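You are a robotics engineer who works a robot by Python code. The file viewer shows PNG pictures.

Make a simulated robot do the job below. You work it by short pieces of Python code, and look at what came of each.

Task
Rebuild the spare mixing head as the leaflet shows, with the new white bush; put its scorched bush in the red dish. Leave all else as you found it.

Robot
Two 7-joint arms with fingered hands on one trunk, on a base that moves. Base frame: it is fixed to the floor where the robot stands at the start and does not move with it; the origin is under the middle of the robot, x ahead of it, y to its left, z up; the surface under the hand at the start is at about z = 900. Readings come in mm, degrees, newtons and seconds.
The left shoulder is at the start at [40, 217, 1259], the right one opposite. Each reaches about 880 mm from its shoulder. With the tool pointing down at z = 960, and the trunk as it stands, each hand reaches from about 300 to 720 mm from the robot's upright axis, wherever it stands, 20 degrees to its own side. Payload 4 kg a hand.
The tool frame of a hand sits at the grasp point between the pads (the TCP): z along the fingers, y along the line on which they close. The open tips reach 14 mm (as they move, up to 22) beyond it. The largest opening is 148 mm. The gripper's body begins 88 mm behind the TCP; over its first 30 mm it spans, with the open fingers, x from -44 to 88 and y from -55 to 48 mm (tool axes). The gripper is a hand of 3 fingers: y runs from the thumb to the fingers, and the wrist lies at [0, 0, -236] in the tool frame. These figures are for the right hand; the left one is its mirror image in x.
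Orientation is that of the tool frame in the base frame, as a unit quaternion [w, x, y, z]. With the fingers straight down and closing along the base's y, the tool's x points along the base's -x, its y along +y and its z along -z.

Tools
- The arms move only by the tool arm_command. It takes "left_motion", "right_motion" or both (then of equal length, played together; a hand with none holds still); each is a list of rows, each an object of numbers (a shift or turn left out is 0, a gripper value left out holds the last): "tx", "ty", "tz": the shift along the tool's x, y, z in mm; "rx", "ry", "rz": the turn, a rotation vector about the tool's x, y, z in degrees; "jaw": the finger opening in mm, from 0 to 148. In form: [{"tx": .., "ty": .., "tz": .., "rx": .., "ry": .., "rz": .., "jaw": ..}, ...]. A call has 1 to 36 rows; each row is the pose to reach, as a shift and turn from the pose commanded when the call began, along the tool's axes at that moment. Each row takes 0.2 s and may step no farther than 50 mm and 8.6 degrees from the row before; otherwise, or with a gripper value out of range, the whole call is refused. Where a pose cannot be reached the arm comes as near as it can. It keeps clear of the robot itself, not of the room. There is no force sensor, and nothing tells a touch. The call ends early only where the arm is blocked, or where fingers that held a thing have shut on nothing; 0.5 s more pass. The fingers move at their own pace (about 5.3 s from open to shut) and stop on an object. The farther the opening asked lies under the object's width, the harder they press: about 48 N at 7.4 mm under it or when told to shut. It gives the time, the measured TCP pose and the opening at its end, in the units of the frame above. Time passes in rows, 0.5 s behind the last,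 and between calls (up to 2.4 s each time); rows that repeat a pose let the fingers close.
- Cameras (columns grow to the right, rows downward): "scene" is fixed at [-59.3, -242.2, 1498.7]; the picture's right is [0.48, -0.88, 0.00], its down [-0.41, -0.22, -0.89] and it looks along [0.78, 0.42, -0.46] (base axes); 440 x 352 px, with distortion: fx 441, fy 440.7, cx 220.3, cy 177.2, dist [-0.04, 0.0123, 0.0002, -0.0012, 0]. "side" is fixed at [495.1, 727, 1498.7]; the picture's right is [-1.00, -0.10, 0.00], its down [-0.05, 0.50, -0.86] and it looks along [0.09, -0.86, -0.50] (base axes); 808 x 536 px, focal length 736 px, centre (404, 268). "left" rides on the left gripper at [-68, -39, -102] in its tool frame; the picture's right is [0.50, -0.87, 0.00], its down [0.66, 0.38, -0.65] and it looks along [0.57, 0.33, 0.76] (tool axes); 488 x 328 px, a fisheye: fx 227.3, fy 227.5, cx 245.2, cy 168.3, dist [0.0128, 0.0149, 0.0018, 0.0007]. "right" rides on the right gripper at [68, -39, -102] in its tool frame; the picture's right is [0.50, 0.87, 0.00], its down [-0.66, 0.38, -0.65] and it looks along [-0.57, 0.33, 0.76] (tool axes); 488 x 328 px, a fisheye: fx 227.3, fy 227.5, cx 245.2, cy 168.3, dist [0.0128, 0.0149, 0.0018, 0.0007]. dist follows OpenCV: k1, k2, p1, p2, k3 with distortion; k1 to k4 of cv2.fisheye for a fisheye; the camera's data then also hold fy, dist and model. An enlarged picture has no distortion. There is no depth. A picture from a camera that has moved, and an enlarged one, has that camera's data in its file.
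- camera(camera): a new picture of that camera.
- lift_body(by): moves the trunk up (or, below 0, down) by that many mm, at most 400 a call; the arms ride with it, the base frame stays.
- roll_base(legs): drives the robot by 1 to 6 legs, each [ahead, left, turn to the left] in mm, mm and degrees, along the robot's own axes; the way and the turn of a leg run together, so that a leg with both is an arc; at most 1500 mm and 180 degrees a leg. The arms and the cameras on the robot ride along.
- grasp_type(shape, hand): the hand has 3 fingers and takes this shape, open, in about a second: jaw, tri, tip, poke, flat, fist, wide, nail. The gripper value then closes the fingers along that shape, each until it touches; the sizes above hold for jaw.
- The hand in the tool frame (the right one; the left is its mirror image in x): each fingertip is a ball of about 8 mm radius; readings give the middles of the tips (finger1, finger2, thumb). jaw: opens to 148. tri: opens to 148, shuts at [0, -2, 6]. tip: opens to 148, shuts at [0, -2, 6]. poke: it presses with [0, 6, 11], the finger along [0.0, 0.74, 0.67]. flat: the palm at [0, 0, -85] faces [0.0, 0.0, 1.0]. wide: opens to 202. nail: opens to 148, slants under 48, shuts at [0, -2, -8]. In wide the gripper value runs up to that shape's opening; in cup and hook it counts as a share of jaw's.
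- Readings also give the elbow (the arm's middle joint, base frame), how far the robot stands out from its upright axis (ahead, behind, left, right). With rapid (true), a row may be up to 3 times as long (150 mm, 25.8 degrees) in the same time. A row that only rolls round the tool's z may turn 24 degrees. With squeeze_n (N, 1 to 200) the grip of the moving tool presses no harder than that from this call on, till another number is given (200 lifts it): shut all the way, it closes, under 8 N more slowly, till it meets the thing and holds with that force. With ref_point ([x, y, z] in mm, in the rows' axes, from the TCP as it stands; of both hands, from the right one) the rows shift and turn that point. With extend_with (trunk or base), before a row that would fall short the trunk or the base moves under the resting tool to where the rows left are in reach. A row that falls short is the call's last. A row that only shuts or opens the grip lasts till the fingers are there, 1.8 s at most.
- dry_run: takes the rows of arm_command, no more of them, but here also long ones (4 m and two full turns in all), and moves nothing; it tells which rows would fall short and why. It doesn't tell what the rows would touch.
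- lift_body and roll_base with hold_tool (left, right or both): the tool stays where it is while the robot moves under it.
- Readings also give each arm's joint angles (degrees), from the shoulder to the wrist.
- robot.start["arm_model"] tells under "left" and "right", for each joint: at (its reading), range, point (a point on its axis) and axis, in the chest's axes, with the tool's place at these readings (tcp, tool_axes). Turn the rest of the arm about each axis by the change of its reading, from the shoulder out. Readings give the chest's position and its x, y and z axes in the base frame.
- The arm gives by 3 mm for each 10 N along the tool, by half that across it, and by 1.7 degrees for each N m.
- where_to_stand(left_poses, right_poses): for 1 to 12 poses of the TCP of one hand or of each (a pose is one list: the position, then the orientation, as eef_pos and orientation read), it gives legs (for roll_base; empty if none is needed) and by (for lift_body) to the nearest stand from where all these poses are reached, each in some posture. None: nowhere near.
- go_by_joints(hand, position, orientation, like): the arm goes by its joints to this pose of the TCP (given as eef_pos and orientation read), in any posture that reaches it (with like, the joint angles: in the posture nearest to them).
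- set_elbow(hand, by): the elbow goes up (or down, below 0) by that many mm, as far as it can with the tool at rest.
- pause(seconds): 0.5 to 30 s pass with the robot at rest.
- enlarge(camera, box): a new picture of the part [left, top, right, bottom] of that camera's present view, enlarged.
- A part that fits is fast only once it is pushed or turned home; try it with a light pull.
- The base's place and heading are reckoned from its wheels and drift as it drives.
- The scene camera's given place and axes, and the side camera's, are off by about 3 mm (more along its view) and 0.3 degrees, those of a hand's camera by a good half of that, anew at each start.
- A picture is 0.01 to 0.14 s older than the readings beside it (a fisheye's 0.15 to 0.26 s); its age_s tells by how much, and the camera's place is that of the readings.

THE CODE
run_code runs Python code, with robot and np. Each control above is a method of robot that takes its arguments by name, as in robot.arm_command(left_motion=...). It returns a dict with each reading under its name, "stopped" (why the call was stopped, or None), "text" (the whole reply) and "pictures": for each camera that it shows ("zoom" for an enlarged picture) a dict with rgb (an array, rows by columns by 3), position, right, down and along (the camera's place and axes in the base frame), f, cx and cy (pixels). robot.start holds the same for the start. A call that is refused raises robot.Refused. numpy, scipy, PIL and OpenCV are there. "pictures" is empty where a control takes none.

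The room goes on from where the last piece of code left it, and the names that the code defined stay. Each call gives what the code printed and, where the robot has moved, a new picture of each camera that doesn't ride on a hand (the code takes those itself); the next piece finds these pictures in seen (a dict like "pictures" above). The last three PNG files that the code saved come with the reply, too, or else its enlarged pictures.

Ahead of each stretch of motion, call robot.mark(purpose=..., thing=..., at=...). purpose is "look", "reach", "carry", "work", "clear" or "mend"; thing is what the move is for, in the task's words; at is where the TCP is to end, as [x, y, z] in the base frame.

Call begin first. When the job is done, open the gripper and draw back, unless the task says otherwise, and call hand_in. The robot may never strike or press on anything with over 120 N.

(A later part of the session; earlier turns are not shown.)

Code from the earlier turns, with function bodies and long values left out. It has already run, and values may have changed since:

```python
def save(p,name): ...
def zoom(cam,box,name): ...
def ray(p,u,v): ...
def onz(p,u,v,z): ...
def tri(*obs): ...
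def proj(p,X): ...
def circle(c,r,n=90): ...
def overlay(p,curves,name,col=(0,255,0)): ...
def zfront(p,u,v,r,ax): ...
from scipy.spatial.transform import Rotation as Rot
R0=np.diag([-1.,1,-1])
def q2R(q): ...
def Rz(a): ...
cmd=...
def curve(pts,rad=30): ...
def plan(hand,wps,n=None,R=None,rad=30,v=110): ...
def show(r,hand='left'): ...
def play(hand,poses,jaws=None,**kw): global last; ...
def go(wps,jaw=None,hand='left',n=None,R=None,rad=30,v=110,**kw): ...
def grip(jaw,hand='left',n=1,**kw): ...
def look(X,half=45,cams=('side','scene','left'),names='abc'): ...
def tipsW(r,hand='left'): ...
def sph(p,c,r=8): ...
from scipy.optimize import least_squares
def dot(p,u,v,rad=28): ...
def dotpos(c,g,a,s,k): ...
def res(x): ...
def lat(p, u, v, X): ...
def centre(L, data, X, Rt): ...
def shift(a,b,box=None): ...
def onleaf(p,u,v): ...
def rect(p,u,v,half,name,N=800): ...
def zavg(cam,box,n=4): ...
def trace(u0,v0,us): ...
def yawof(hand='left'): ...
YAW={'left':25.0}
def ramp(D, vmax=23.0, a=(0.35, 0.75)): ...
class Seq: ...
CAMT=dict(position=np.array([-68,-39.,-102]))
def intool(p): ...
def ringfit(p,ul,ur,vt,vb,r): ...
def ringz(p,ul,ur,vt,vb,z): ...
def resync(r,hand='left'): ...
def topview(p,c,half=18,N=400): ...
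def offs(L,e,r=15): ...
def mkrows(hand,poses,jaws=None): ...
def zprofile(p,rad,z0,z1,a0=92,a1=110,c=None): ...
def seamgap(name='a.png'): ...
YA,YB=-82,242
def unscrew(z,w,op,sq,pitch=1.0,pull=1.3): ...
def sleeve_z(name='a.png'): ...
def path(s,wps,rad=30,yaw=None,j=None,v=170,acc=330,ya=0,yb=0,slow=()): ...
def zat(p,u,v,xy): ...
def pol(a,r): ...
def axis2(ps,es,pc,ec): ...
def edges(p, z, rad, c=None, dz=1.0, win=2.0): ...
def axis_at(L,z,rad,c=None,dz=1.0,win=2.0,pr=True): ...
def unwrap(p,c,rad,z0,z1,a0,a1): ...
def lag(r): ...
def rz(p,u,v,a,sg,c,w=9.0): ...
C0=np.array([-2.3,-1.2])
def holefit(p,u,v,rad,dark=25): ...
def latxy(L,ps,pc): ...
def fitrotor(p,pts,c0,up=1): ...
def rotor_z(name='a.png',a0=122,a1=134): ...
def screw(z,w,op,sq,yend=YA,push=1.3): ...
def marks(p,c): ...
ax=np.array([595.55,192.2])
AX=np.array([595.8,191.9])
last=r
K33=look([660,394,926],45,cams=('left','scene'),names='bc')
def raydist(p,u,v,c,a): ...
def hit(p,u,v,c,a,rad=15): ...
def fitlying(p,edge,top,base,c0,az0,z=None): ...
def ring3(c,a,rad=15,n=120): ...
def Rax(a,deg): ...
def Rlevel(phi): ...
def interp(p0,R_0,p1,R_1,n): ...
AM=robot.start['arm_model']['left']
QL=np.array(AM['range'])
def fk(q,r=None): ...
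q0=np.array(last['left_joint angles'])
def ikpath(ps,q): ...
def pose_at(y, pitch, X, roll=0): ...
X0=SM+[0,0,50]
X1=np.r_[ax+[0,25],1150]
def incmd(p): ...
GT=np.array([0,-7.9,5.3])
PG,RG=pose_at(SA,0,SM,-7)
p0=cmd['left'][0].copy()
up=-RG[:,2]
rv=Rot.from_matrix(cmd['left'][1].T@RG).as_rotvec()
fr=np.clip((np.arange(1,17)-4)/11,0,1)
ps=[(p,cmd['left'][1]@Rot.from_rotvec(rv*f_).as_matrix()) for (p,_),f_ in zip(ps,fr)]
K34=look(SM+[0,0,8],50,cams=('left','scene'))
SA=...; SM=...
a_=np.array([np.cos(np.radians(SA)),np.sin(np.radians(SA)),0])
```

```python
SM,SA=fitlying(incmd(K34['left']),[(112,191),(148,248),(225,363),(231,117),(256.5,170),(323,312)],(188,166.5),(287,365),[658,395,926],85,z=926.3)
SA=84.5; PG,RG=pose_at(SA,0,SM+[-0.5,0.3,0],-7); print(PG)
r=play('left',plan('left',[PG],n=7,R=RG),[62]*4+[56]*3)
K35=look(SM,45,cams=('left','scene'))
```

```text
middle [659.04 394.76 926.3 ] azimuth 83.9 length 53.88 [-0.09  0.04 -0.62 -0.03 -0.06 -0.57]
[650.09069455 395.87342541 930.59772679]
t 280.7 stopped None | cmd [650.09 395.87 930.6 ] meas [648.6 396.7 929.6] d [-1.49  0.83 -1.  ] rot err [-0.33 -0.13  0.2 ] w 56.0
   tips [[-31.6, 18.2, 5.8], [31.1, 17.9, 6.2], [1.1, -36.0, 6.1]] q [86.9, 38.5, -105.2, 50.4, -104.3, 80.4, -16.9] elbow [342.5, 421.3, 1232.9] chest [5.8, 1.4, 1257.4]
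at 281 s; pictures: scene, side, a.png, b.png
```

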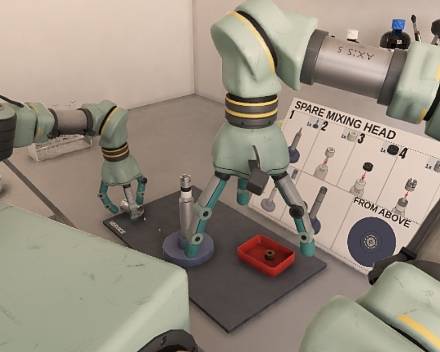

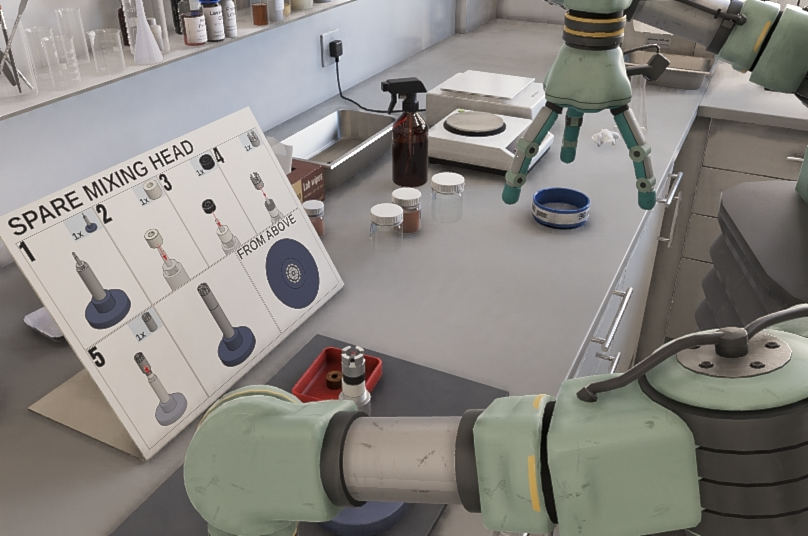

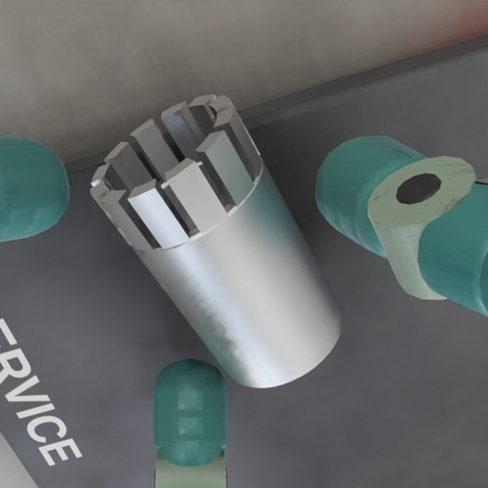

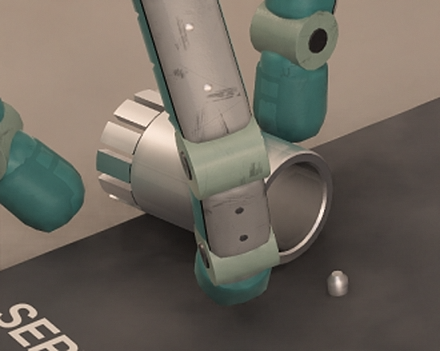

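```python
E=[(91,191),(135,254),(229,376),(231,102),(264,168),(339,314)]
for z in (None,926.3,927.5):
    m,a=fitlying(incmd(K35['left']),E,(180,172),(300,376),[658,395,926],85,z=z); print('  in tool',(RG.T@(m-PG)).round(2))
p=incmd(K35['left']); tw=PG+np.array(last['left_fingertips'])@RG.T
overlay(p,[sph(p,c_,9) for c_ in tw],'a.png',(255,0,0))
tw=tipsW(last); p=K35['scene']; overlay(p,[sph(p,c_,9) for c_ in tw],'b.png',(255,0,0)); print(tw, onz(p,293,206,925.8))
```

```text
middle [658.34 392.92 923.66] azimuth 83.8 length 53.62 [-0.01  0.36 -0.36  0.23  0.   -0.25]
  in tool [ 2.15 -7.58  7.92]
middle [658.9  394.71 926.3 ] azimuth 83.8 length 52.17 [-0.37 -0.   -0.72 -0.12 -0.34 -0.58]
  in tool [ 0.32 -8.29  5.35]
middle [659.15 395.52 927.5 ] azimuth 83.8 length 51.52 [-0.53 -0.17 -0.88 -0.28 -0.5  -0.74]
  in tool [-0.52 -8.61  4.18]
[[634.25548371 429.72185775 921.40050227]
 [628.80704136 367.2570328  921.38961205]
 [684.8210742  392.22481783 928.04226827]] [656.55813545 370.05347653 925.8       ]
at 281 s; pictures: a.png, b.png
```

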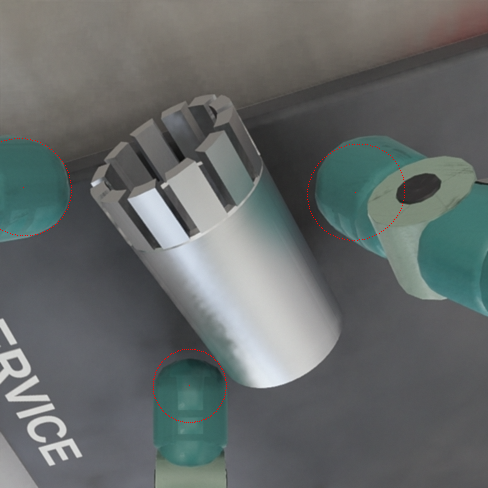

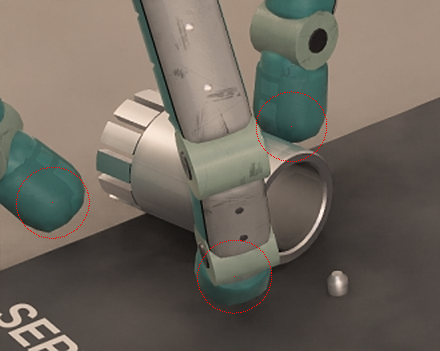

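```python
PG=PG+RG@np.array([1.1,0,1.6])
r=play('left',[(PG,RG)]*2,[56,56]); 
r=play('left',[(PG,RG)]*4,[36]*4,squeeze_n=7)
K36=look(SM,45,cams=('left','scene'))
```

```text
t 281.3 stopped None | cmd [650.18 394.76 929.01] meas [650.  395.4 929.6] d [-0.18  0.64  0.59] rot err [-0.17 -0.13  0.13] w 56.0
   tips [[-31.6, 18.2, 5.8], [31.1, 17.9, 6.2], [1.1, -36.0, 6.1]] q [86.8, 38.3, -105.1, 50.4, -104.4, 80.3, -16.7] elbow [342.2, 419.3, 1234.9] chest [5.8, 1.4, 1257.4]
t 282.8 stopped None | cmd [650.18 394.76 929.01] meas [650.3 395.6 929.2] d [0.12 0.84 0.19] rot err [-0.33 -0.13  0.12] w 38.5
   tips [[-19.2, 12.9, 4.2], [16.1, 13.4, 4.2], [-0.3, -28.4, 5.6]] q [86.8, 38.3, -105.1, 50.3, -104.3, 80.3, -16.8] elbow [342.9, 419.7, 1234.2] chest [5.9, 1.5, 1257.4]
at 283 s; pictures: scene, side, a.png, b.png
```

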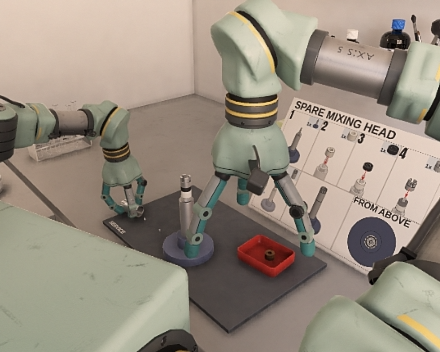

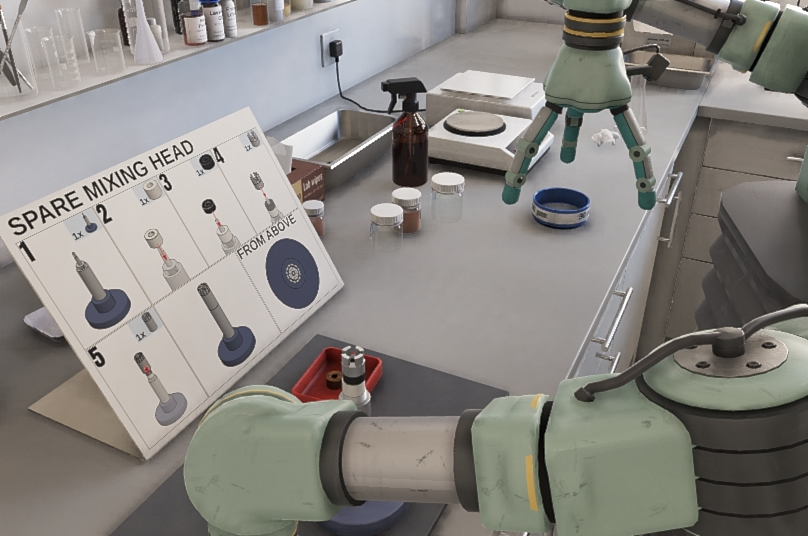

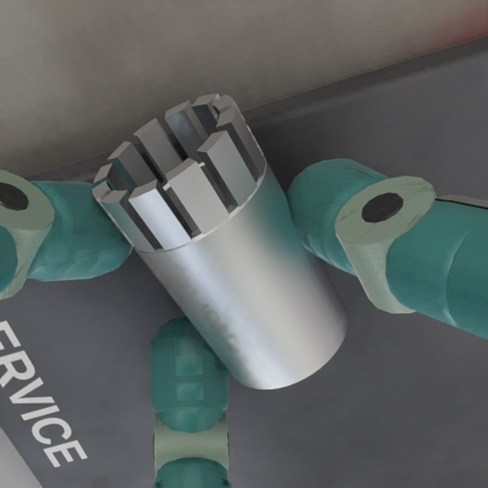

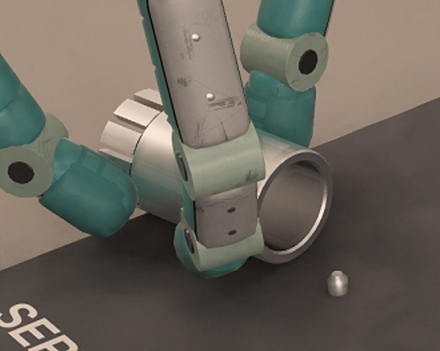

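```python
r=play('left',plan('left',[PG+[0,0,8]],n=4,R=RG))
HB=[165,75,335,245]
K37=look(SM+[0,0,8],45,cams=('left','scene')); hb0=robot.enlarge(camera='left',box=HB)['pictures']['zoom']
for K_ in (K36,K37): print(K_['left']['f'],K_['left']['cx'],K_['left']['cy'])
print(shift(K36['left'],K37['left'],[120,130,240,240]))
```

```text
t 283.9 stopped None | cmd [650.18 394.76 937.01] meas [648.2 395.7 935.9] d [-1.98  0.94 -1.11] rot err [-0.17 -0.13  0.13] w 38.5
   tips [[-18.9, 14.6, 3.7], [16.1, 13.4, 4.2], [-0.3, -28.4, 5.6]] q [87.7, 38.6, -105.3, 51.0, -104.5, 81.0, -16.7] elbow [343.3, 421.1, 1239.2] chest [5.9, 1.5, 1257.4]
619.6 199.5 328.4
615.3 191.4 321.9
(-8.18, -4.83, 0.991)
at 284 s; pictures: scene, side, a.png, b.png
```

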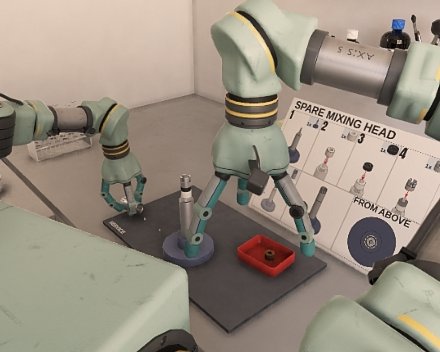

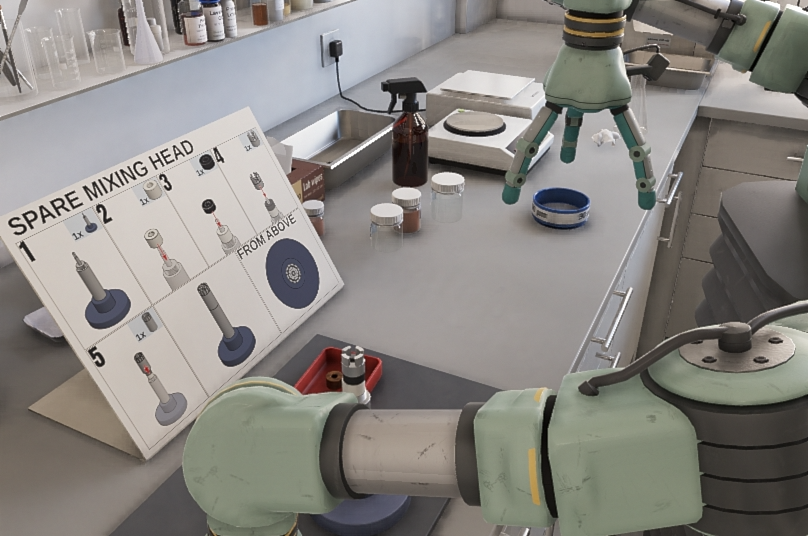

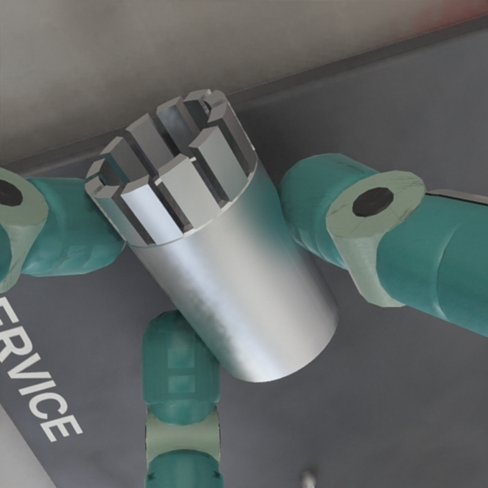

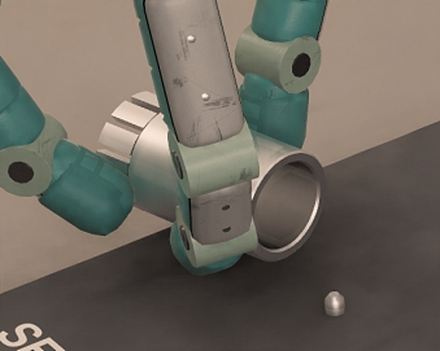

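```python
P_,R_=cmd['left']; Xs=P_+R_@GT
def ease(n):
    w=np.ones(n); w[0]=w[-1]=0.3; w[1]=w[-2]=0.7; return np.cumsum(w)/w.sum()
X1=np.array([640,325,962.])
ps=[pose_at(SA+(-15-SA)*k,0,Xs+(X1-Xs)*[k,k,1-(1-k)**2],-7*(1-k)) for k in ease(15)]
robot.mark(purpose='carry',thing='slotted outer sleeve of the mixing head',at=[*ax,1080])
r=play('left',ps)
hb1=zoom('left',HB,'a.png'); print(shift(hb0,hb1,[190,80,300,200]))
PHI=-50
def bez(a,b,c,k): return (1-k)**2*np.array(a)+2*k*(1-k)*np.array(b)+k*k*np.array(c)
X2=np.r_[ax+[0,0],1150]
ps2=[pose_at(-15+(PHI+15)*min(1,k*1.6),90*(0.55*k+0.45*k*k),bez(X1,[635,310,1175],X2,k)) for k in ease(24)]
print(robot.dry_run(left_motion=mkrows('left',ps2+[pose_at(PHI,90,np.r_[ax,z]) for z in (1130,1110,1090,1075)]))['text'].split('\n')[0])
o=ikpath(ps2,np.array(r['left_joint angles']))
for q_,e_ in o[::3]+o[-1:]: print(q_.round(),round(e_,1))
```

```text
t 287.2 stopped None | cmd [642.04 332.63 967.3 ] meas [641.5 332.3 967.2] d [-0.54 -0.33 -0.1 ] rot err [-0.11  0.01  0.05] w 38.5
   tips [[-18.2, 13.4, 3.9], [16.1, 13.4, 4.2], [-0.3, -28.4, 5.6]] q [93.4, 31.5, -112.3, 51.1, -101.2, 90.2, -114.4] elbow [364.7, 384.9, 1265.2] chest [6.0, 1.1, 1257.4]
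(0.17, 0.11, 0.856)
every row is in reach
[  93.   31. -112.   49. -101.   91. -117.] 0.0
[  99.   37. -110.   62. -102.   87. -116.] 0.0
[ 102.   44. -106.   73. -102.   82. -117.] 0.0
[ 102.   50. -100.   80.  -99.   75. -121.] 0.0
[  99.   56.  -94.   85.  -92.   66. -127.] 0.0
[  91.   61.  -86.   91.  -82.   54. -133.] 0.0
[  80.   64.  -78.   98.  -71.   35. -134.] 0.0
[  56.   63.  -58.  103.  -54.   20. -151.] 0.0
[  46.   59.  -48.  103.  -49.   19. -160.] 0.0
at 287 s; pictures: scene, side, a.png
```

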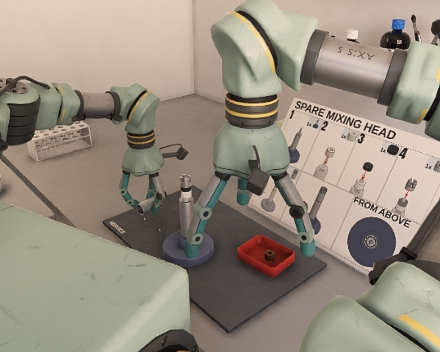

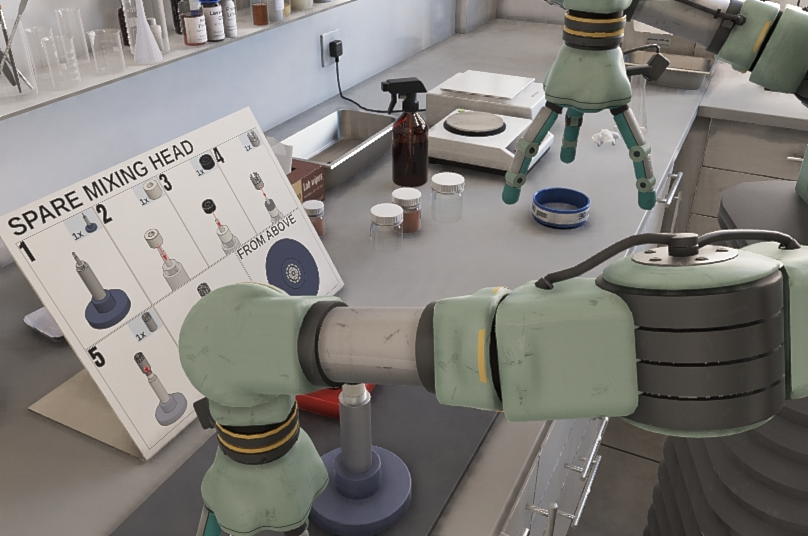

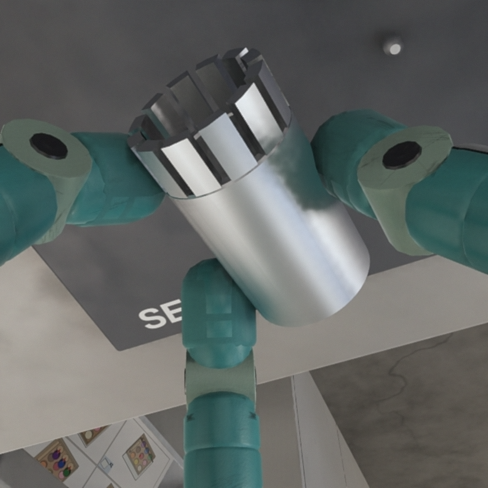

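```python
qn=np.array(last['left_joint angles'])
def mk2(PHI,n=24): return [pose_at(-15+(PHI+15)*min(1,k*1.6),90*(0.55*k+0.45*k*k),bez(X1,[635,310,1175],X2,k)) for k in ease(n)]
for PHI in (-38,-41,-44,-47):
    ps2=mk2(PHI)+[pose_at(PHI,90,np.r_[ax,z]) for z in (1130,1110,1090,1075)]
    o=ikpath(ps2,qn); Q=np.array([q_ for q_,_ in o])
    print(PHI,'max step',np.abs(np.diff(Q,axis=0)).max().round(1),Q[23].round(),Q[-1].round(),robot.dry_run(left_motion=mkrows('left',ps2))['text'].split('\n')[0][:90])
```

```text
-38 max step 13.4 [  42.   59.  -46.  114. -149.   12.  -59.] [  32.   55.  -45.  108. -152.    3.  -60.] every row is in reach
-41 max step 14.0 [  46.   61.  -51.  112. -128.    7.  -75.] [  40.   58.  -55.  105. -129.   -4.  -75.] every row is in reach
-44 max step 11.1 [  48.   61.  -54.  109.  -71.    6. -130.] [  29.   51.  -35.  103.  -66.   16. -154.] every row is in reach
-47 max step 10.8 [  46.   60.  -49.  106.  -57.   13. -149.] [  31.   52.  -37.  100.  -54.   20. -167.] every row is in reach
at 287 s; pictures: scene, side
```

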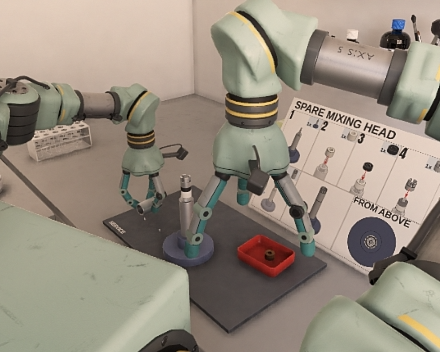

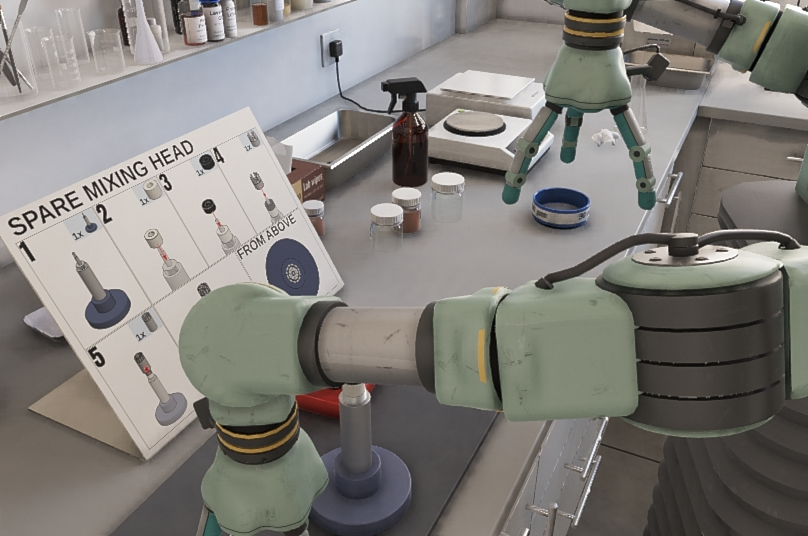

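```python
PHI=-40
r=play('left',mk2(PHI,26))
L38=look([*ax,1128],56)
```

```text
t 292.9 stopped None | cmd [ 596.57  201.66 1150.  ] meas [ 591.4  202.9 1150.2] d [-5.17  1.24  0.2 ] rot err [-0.36 -0.04 -0.2 ] w 38.2
   tips [[-18.2, 14.2, 3.0], [16.1, 13.4, 4.2], [-0.3, -28.4, 5.6]] q [43.1, 60.9, -48.5, 114.3, -143.6, 9.1, -60.8] elbow [188.3, 522.8, 1126.7] chest [4.4, 1.6, 1257.5]
at 293 s; pictures: scene, side, a.png, b.png, c.png
```

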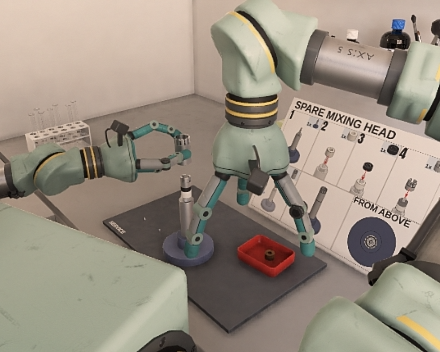

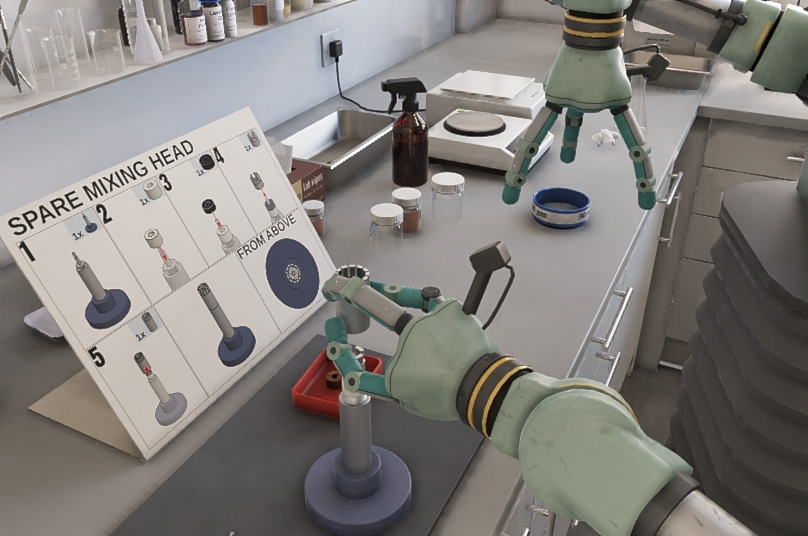

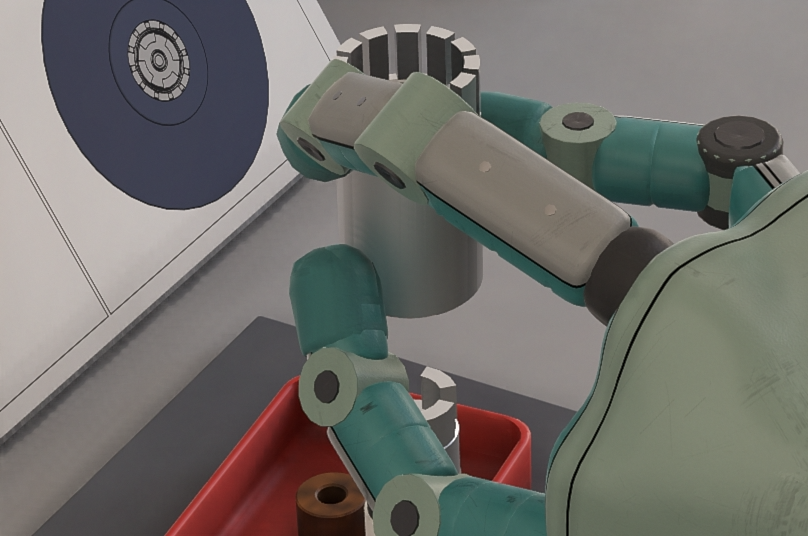

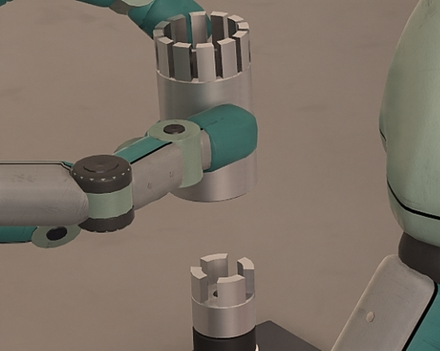

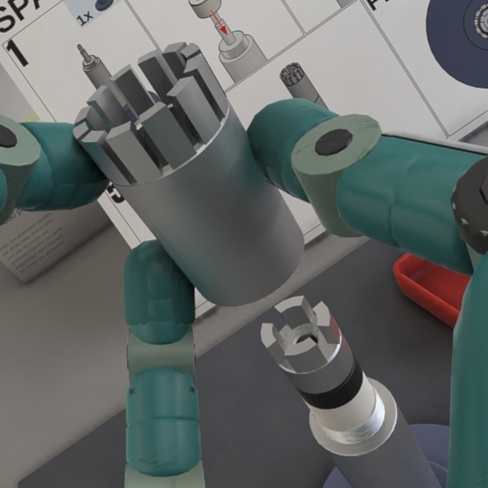

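```python
L39=look([ax[0]-2,ax[1]+2,1149],38,cams=('side','scene'))
```

```text
at 293 s; pictures: a.png, b.png
```

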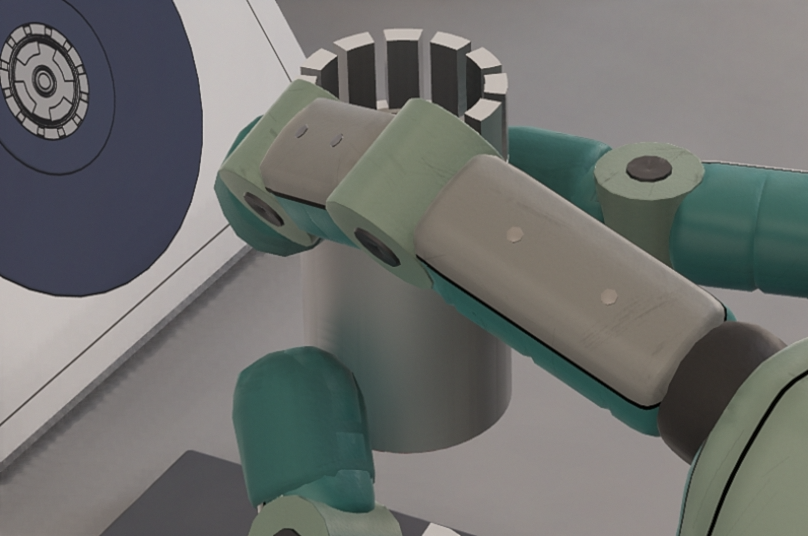

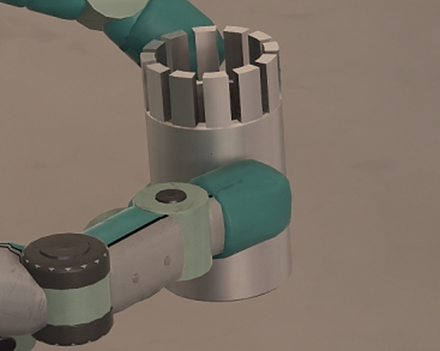

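```python
def axr(L,ps,pc,rad=15.0):
    l1,n1=lat(L['side'],*ps,ax); l2,n2=lat(L['scene'],*pc,ax); return np.linalg.solve([n1,n2],[l1-rad,l2-rad])
dt=axr(L39,(508,82),(279.5,50),14.8); db=axr(L39,(511.5,392),(292,272)); print('top',dt,'bottom',db)
c=ax+db
for z in (1125,1130,1135,1158,1162):
    print(z,np.round(edges(L39['side'],z,15,c,win=1.2)[1],2),np.round(edges(L39['scene'],z,15,c,win=1.2)[1],2))
print('bottom z',zfront(L39['side'],408,452,15,c),zfront(L39['scene'],224,302,15,c))
print('rotor',lat(L38['side'],459.5,440,ax)[0],lat(L38['scene'],191.5,315,ax)[0],lat(L38['scene'],255,315,ax)[0])
```

```text
top [-2.88545654  1.87465334] bottom [-1.88737641  1.44861848]
1125 [-14.56  14.7 ] [-14.66  14.  ]
1130 [-15.2  15. ] [-14.   14.9]
1135 [-14.86  15.18] [-16.    14.78]
1158 [-15.62  15.82] [-15.92  14.16]
1162 [-14.6   14.08] [-16.    14.06]
bottom z [ 591.35941149  208.47073756 1126.90095209] [ 580.90993194  185.75122298 1125.70455618]
rotor 10.578362595246107 -10.80961761863193 10.308499103439436
at 293 s; pictures: none, as the robot has not moved
```

```python
P_,R_=cmd['left']; Bt=np.array([23.7,-7.9,5.3]); Bw=P_+R_@Bt
RL=Rot.from_rotvec(np.array([0.4,1.0,0])/53).as_matrix()@R_
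Bw=Bw+[1.75,-1.25,-26.0]
r=play('left',plan('left',[Bw-RL@Bt],n=6,R=RL))
L40=look([*ax,1112],42)
```

```text
t 294.4 stopped None | cmd [ 598.77  200.23 1124.05] meas [ 594.8  200.5 1123.9] d [-3.97  0.27 -0.15] rot err [-0.18 -0.14 -0.12] w 38.2
   tips [[-18.2, 14.2, 3.0], [16.1, 13.4, 4.2], [-0.3, -28.4, 5.6]] q [41.3, 59.8, -49.5, 112.4, -143.8, 7.4, -61.9] elbow [190.2, 520.3, 1119.3] chest [4.4, 1.7, 1257.5]
at 294 s; pictures: scene, side, a.png, b.png, c.png
```

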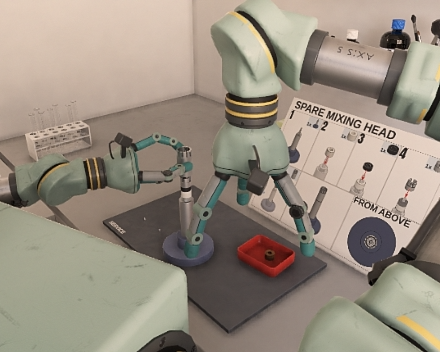

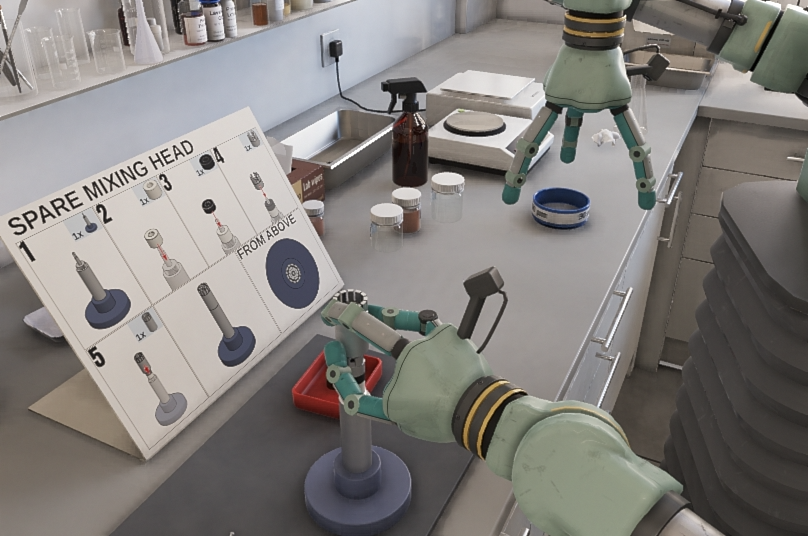

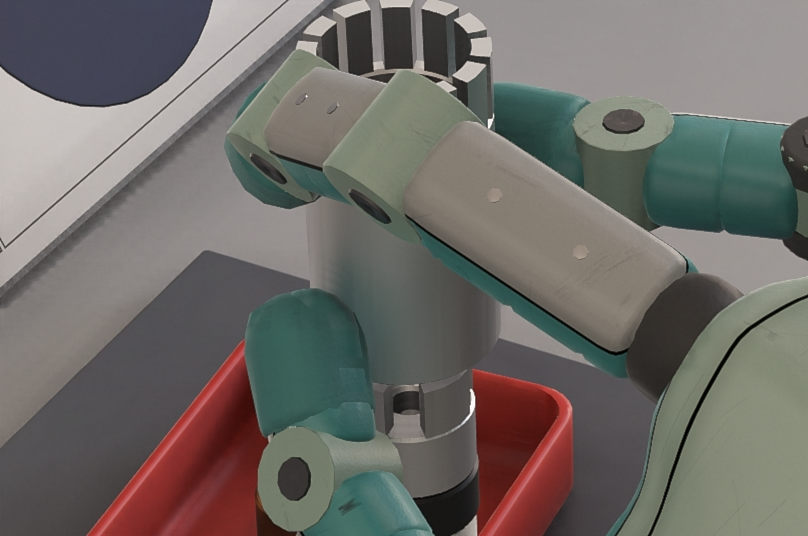

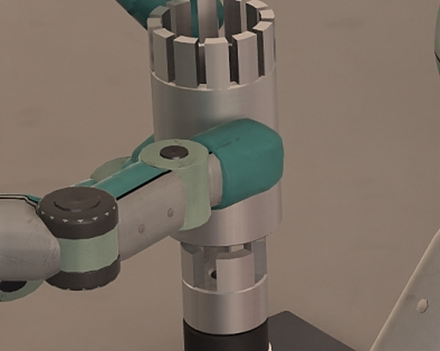

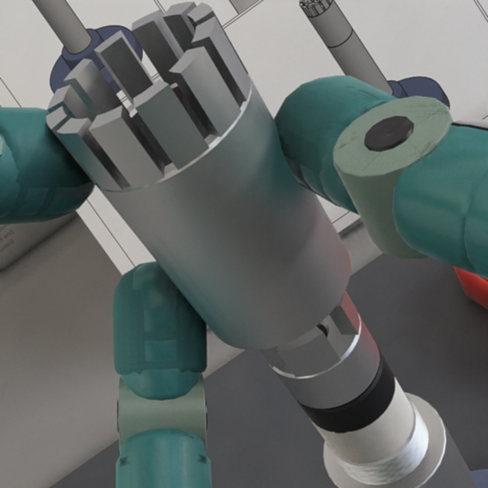

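```python
print('top',axr(L40,(491.5,47),(274,18),14.8),'bottom',axr(L40,(501,325),(282,220)),'rotor',axr(L40,(477,425),(267.5,300),10.5))
L41=look([*ax,1098],26,cams=('side','scene'))
for z,rr in ((1080,10.5),(1082,10.5),(1103,15),(1105,15)):
    print(z,np.round(edges(L41['side'],z,rr,win=1.5)[1],2),np.round(edges(L41['scene'],z,rr,win=1.5)[1],2))
```

```text
top [-0.11367454  0.48912645] bottom [-0.09225818  0.33485571] rotor [-0.18186651 -0.04335558]
1080 [-11.76  10.4 ] [-10.62  10.42]
1082 [-10.22  10.4 ] [-10.68  10.48]
1103 [-14.48  14.94] [-15.8   14.64]
1105 [-14.92  15.22] [-14.56  14.62]
at 294 s; pictures: a.png, b.png
```

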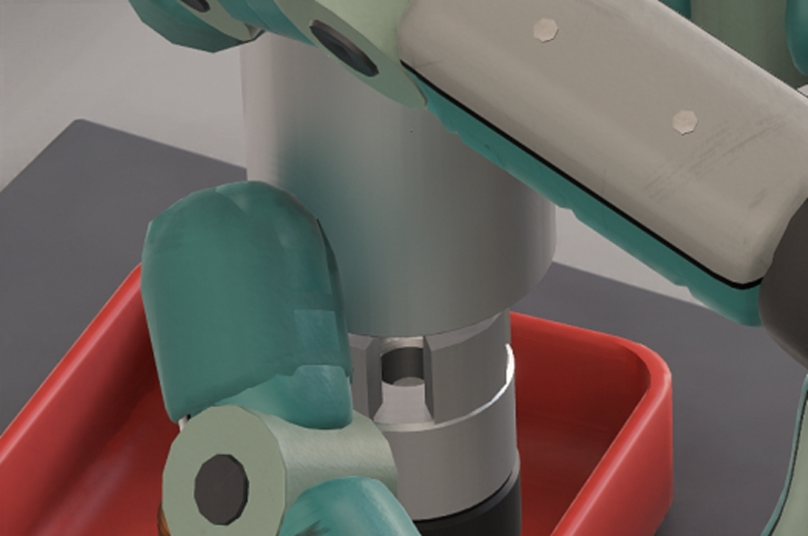

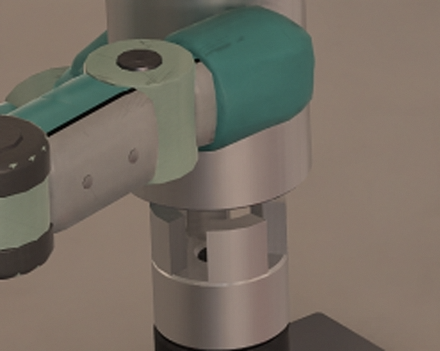

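```python
Bw=Bw+[0,-0.3,-16.0]
r=play('left',plan('left',[Bw-RL@Bt],n=6,R=RL))
L42=look([*ax,1100],42)
```

```text
t 295.8 stopped None | cmd [ 598.77  199.93 1108.05] meas [ 596.   201.1 1108.2] d [-2.77  1.17  0.15] rot err [-0.36 -0.16  0.06] w 38.3
   tips [[-17.8, 13.4, 4.3], [16.1, 13.4, 4.2], [-0.3, -28.4, 5.6]] q [39.4, 59.0, -49.3, 111.1, -143.9, 5.4, -62.4] elbow [185.6, 519.2, 1108.8] chest [4.4, 1.6, 1257.5]
at 296 s; pictures: scene, side, a.png, b.png, c.png
```

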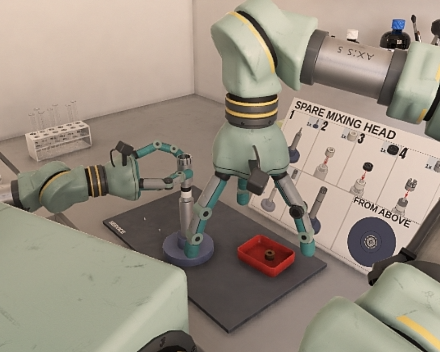

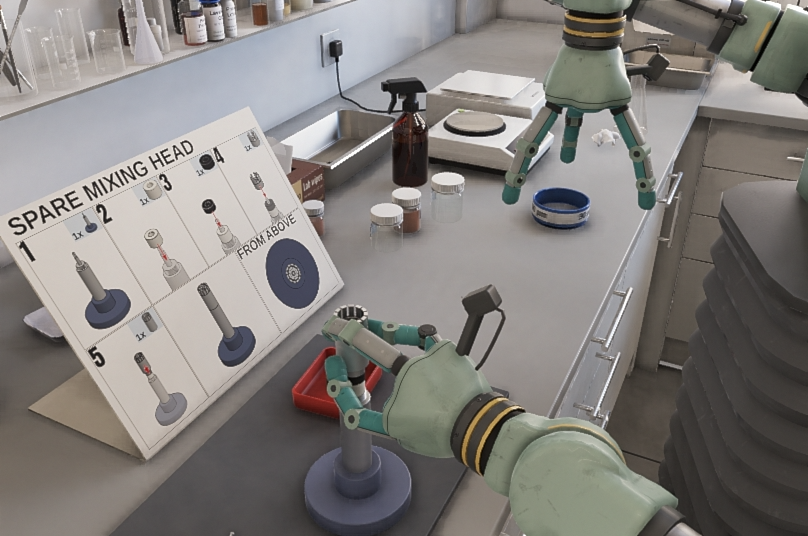

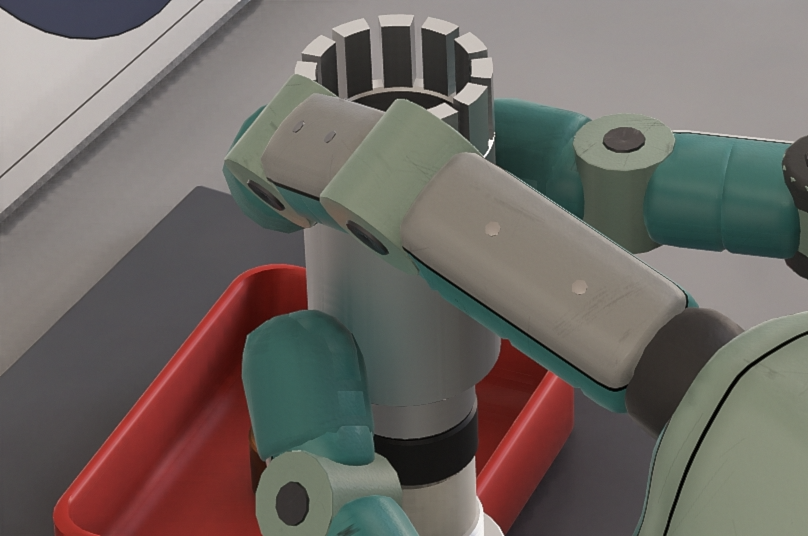

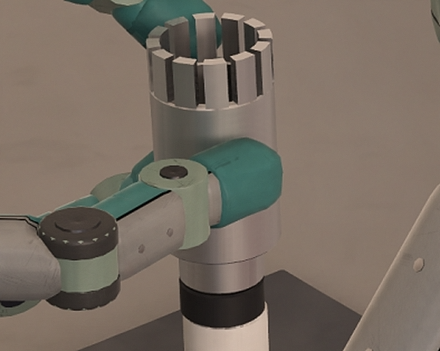

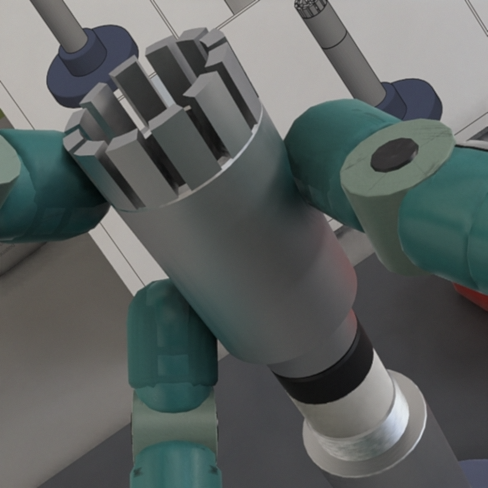

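```python
dt=axr(L42,(493,66),(272.5,38),14.8); db=axr(L42,(500.5,345),(281,235)); print(dt,db,zfront(L42['side'],405,405,15,ax))
Bw=Bw+[*(-0.7*db),-35.5]
r=play('left',plan('left',[Bw-RL@Bt],n=11,R=RL))
L43=look([*ax,1072],42)
```

```text
[-0.08465427  0.36194824] [0.26215017 0.21334439] [ 593.49600003  207.05870399 1084.73115242]
t 298.2 stopped None | cmd [ 598.58  199.78 1072.55] meas [ 595.6  199.7 1072.3] d [-2.98 -0.08 -0.25] rot err [-0.33 -0.08 -0.12] w 38.3
   tips [[-17.8, 13.4, 4.3], [16.1, 13.4, 4.2], [-0.3, -28.4, 5.6]] q [35.5, 57.1, -49.4, 107.8, -144.2, 1.1, -63.7] elbow [183.0, 511.4, 1092.5] chest [4.4, 1.6, 1257.5]
at 298 s; pictures: scene, side, a.png, b.png, c.png
```

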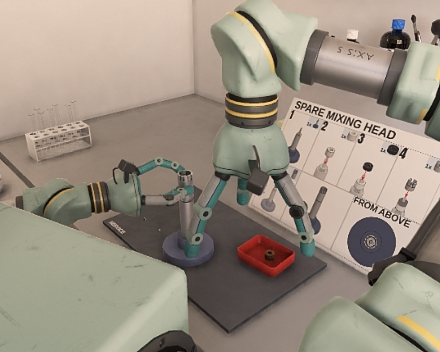

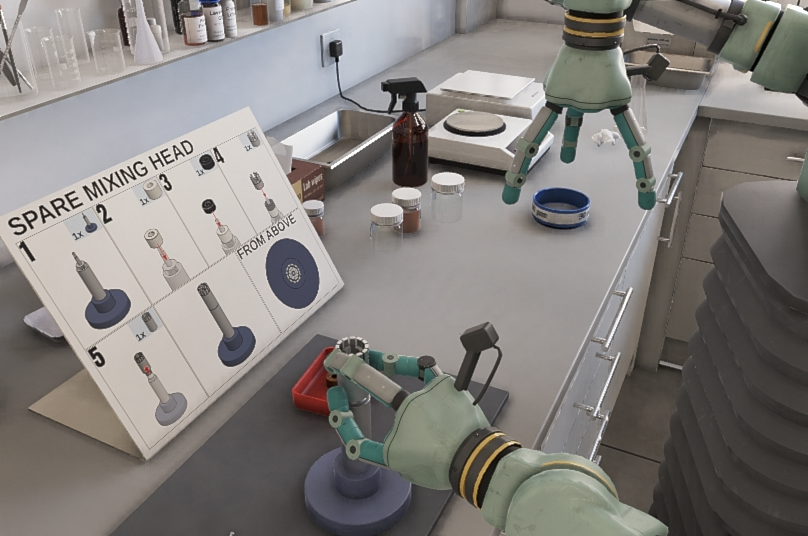

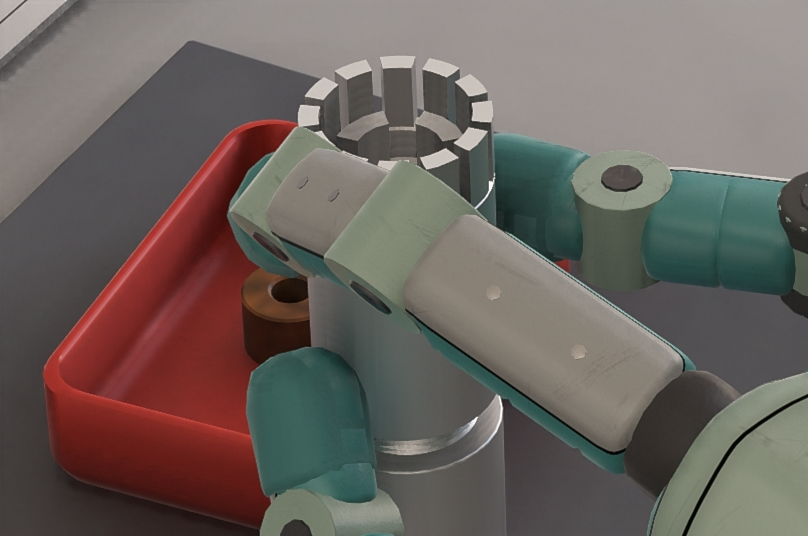

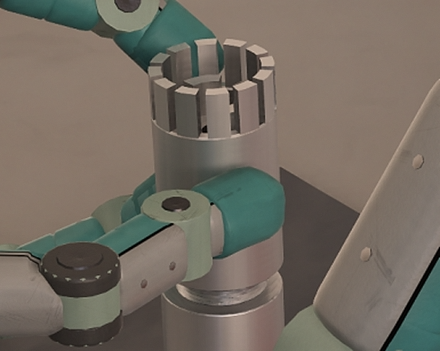

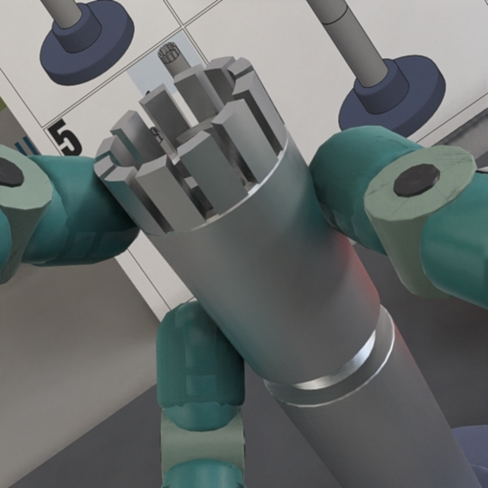

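```python
Bw=Bw+[0,0,-1.5]; P1_=Bw-RL@Bt
robot.mark(purpose='clear',thing='slotted outer sleeve of the mixing head',at=(P1_+RL@[0,3,-50]).tolist())
r=play('left',[(P1_,RL),(P1_,RL),(P1_,RL),(P1_+RL@[0,3,0],RL)],[None,None,66,66])
L44=look([*ax,1072],42,cams=('scene',),names='d')
Pa=cmd['left'][0].copy(); Pb=Pa+RL@[0,0,-58]
def Rp(y,pitch): return pose_at(y,pitch,[0,0,0])[1]
n=24; pp=plan('left',[Pb,Pb+[0,0,105],[*AX,1178],[*AX,1135]],n=n,rad=[22,45,22])
dR=Rot.from_matrix(RL@Rp(PHI,90).T).as_rotvec(); ps=[]
for i,(p,_) in enumerate(pp):
    k=np.clip((i-4)/17,0,1); k=0.5*k+0.5*k*k*(3-2*k); ky=np.clip((i-10)/13,0,1); ky=0.6*ky+0.4*ky*ky
    ps.append((p,Rot.from_rotvec(dR*(1-k)).as_matrix()@Rp(PHI+60*ky,90*(1-k))))
steps=[np.degrees(np.linalg.norm(Rot.from_matrix(ps[i][1].T@ps[i+1][1]).as_rotvec())) for i in range(n-1)]; print(np.round(steps,1))
tp=np.array([[-36,20.5,6],[36,20.5,6],[0,-41,6],[50,29,-14],[58,34,-45]])
print('clear',[round(float(min(np.hypot(max(0,np.linalg.norm(x[:2]-ax)-15),max(0,x[2]-1100)) for x in p+tp@R.T))-9.5) for p,R in ps])
t=robot.dry_run(left_motion=mkrows('left',ps))['text']; print(t)
if t.startswith('every') and max(steps)<8.5 and not r['stopped']:
    robot.mark(purpose='reach',thing='slotted outer sleeve of the mixing head',at=[*AX,1076])
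    r=play('left',ps,[66]*12+[46]*12); YAW['left']=PHI+60
    L45=look([*ax,1095],45)
```

```text
t 300.1 stopped None | cmd [ 600.51  202.08 1071.03] meas [ 599.4  202.  1071.7] d [-1.11 -0.08  0.67] rot err [-0.27  0.07 -0.12] w 67.3
   tips [[-35.4, 20.4, 6.1], [35.9, 20.3, 6.0], [-0.1, -40.9, 5.8]] q [36.3, 57.2, -50.3, 107.0, -143.8, 0.2, -63.4] elbow [184.9, 510.3, 1094.9] chest [4.3, 1.5, 1257.5]
[0.  0.  0.  0.  3.1 3.9 4.6 5.2 5.7 6.  7.  7.2 7.4 7.5 7.5 7.4 7.3 7.1
 6.9 6.7 6.5 6.  6.3]
clear [6, 6, 6, 8, 12, 19, 26, 33, 38, 39, 44, 50, 58, 64, 66, 62, 57, 50, 43, 38, 35, 33, 30, 30]
every row is in reach
left fingertips at the last pose, as now bent (base frame): [[620.0, 224.0, 1129.0], [552.0, 200.0, 1129.0], [607.0, 154.0, 1130.0]]
t 306.0 stopped None | cmd [ 595.8  191.9 1135. ] meas [ 594.   194.1 1135.4] d [-1.8  2.2  0.4] rot err [-0.09 -0.13 -0.19] w 45.8
   tips [[-27.9, 16.3, 6.1], [26.3, 14.9, 6.1], [0.1, -30.6, 6.2]] q [105.7, 27.8, -97.1, 71.4, -115.7, 115.9, -65.6] elbow [365.2, 359.9, 1342.9] chest [6.3, 0.8, 1256.7]
at 306 s; pictures: scene, side, a.png, b.png, c.png
```

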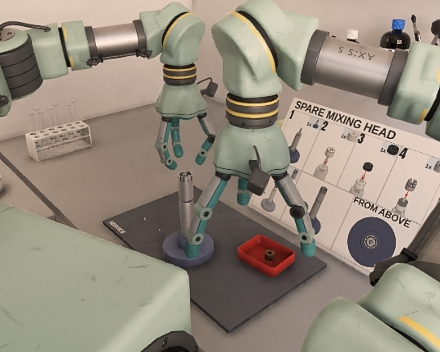

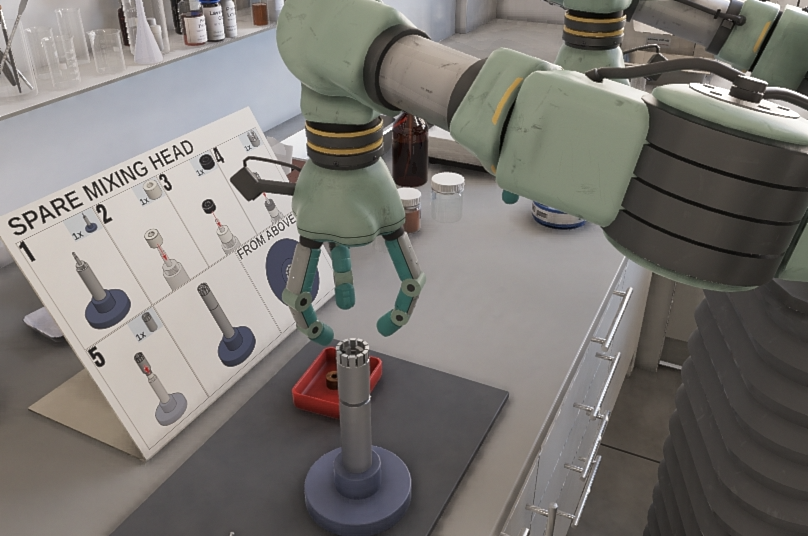

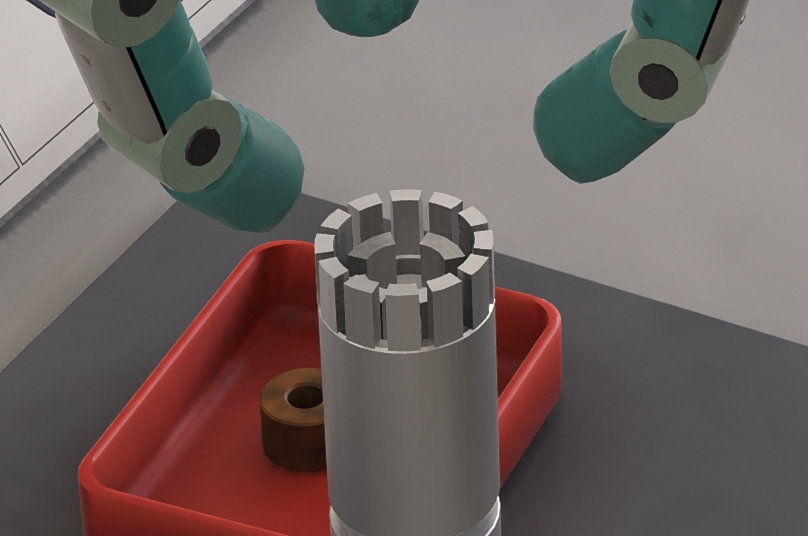

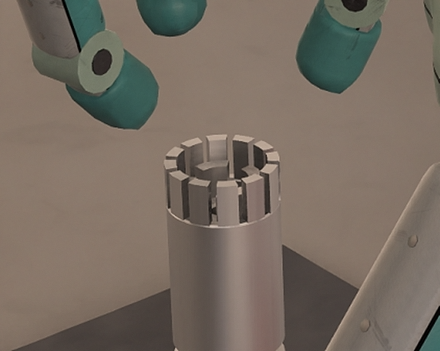

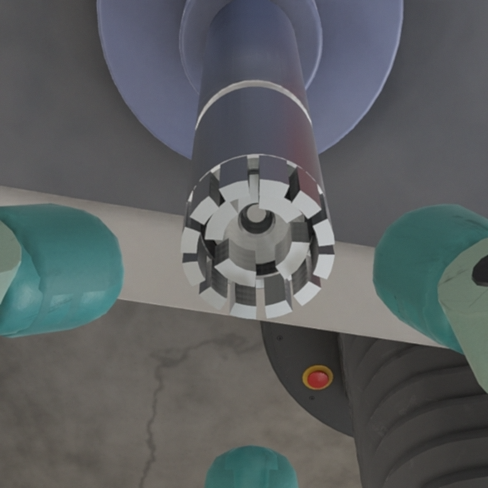

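```python
c=offs(L45,(181,335,179,319),15); latxy(L45,(404.5,242),(222,161))
w=((Rz(YAW['left'])@R0)@np.r_[c[:2]-C0,0])[:2]; AX=AX+w; zg=1135-(c[2]+22.3); print(AX,zg)
r=Seq().path([[*AX,1120],[*AX,zg]],rad=8,yaw=85,j=42,v=45).turn(YB,j=38,vmax=23.5).run()
L46=look([*ax,1072],38)
```

```text
in tool [-2.76 -4.02 36.18] [-0.1  0.1  0.1 -0.2] part - hand (base) [ 1.4  -2.49]
part - shaft [-0.12 -0.1 ] z 1100.14 1098.93
[597.19675541 189.40739608] 1076.52
t 310.0 stopped None | cmd [ 597.2   189.41 1076.52] meas [ 594.4  188.8 1076.3] d [-2.8  -0.61 -0.22] rot err [ 0.1   0.06 -0.15] w 39.2
   tips [[-22.7, 14.2, 5.8], [22.9, 14.3, 5.9], [0.9, -26.3, 5.7]] q [86.9, 27.5, -72.4, 74.3, -145.7, 131.9, 149.0] elbow [378.5, 360.4, 1251.1] chest [6.5, 0.8, 1256.9]
at 310 s; pictures: scene, side, a.png, b.png, c.png
```

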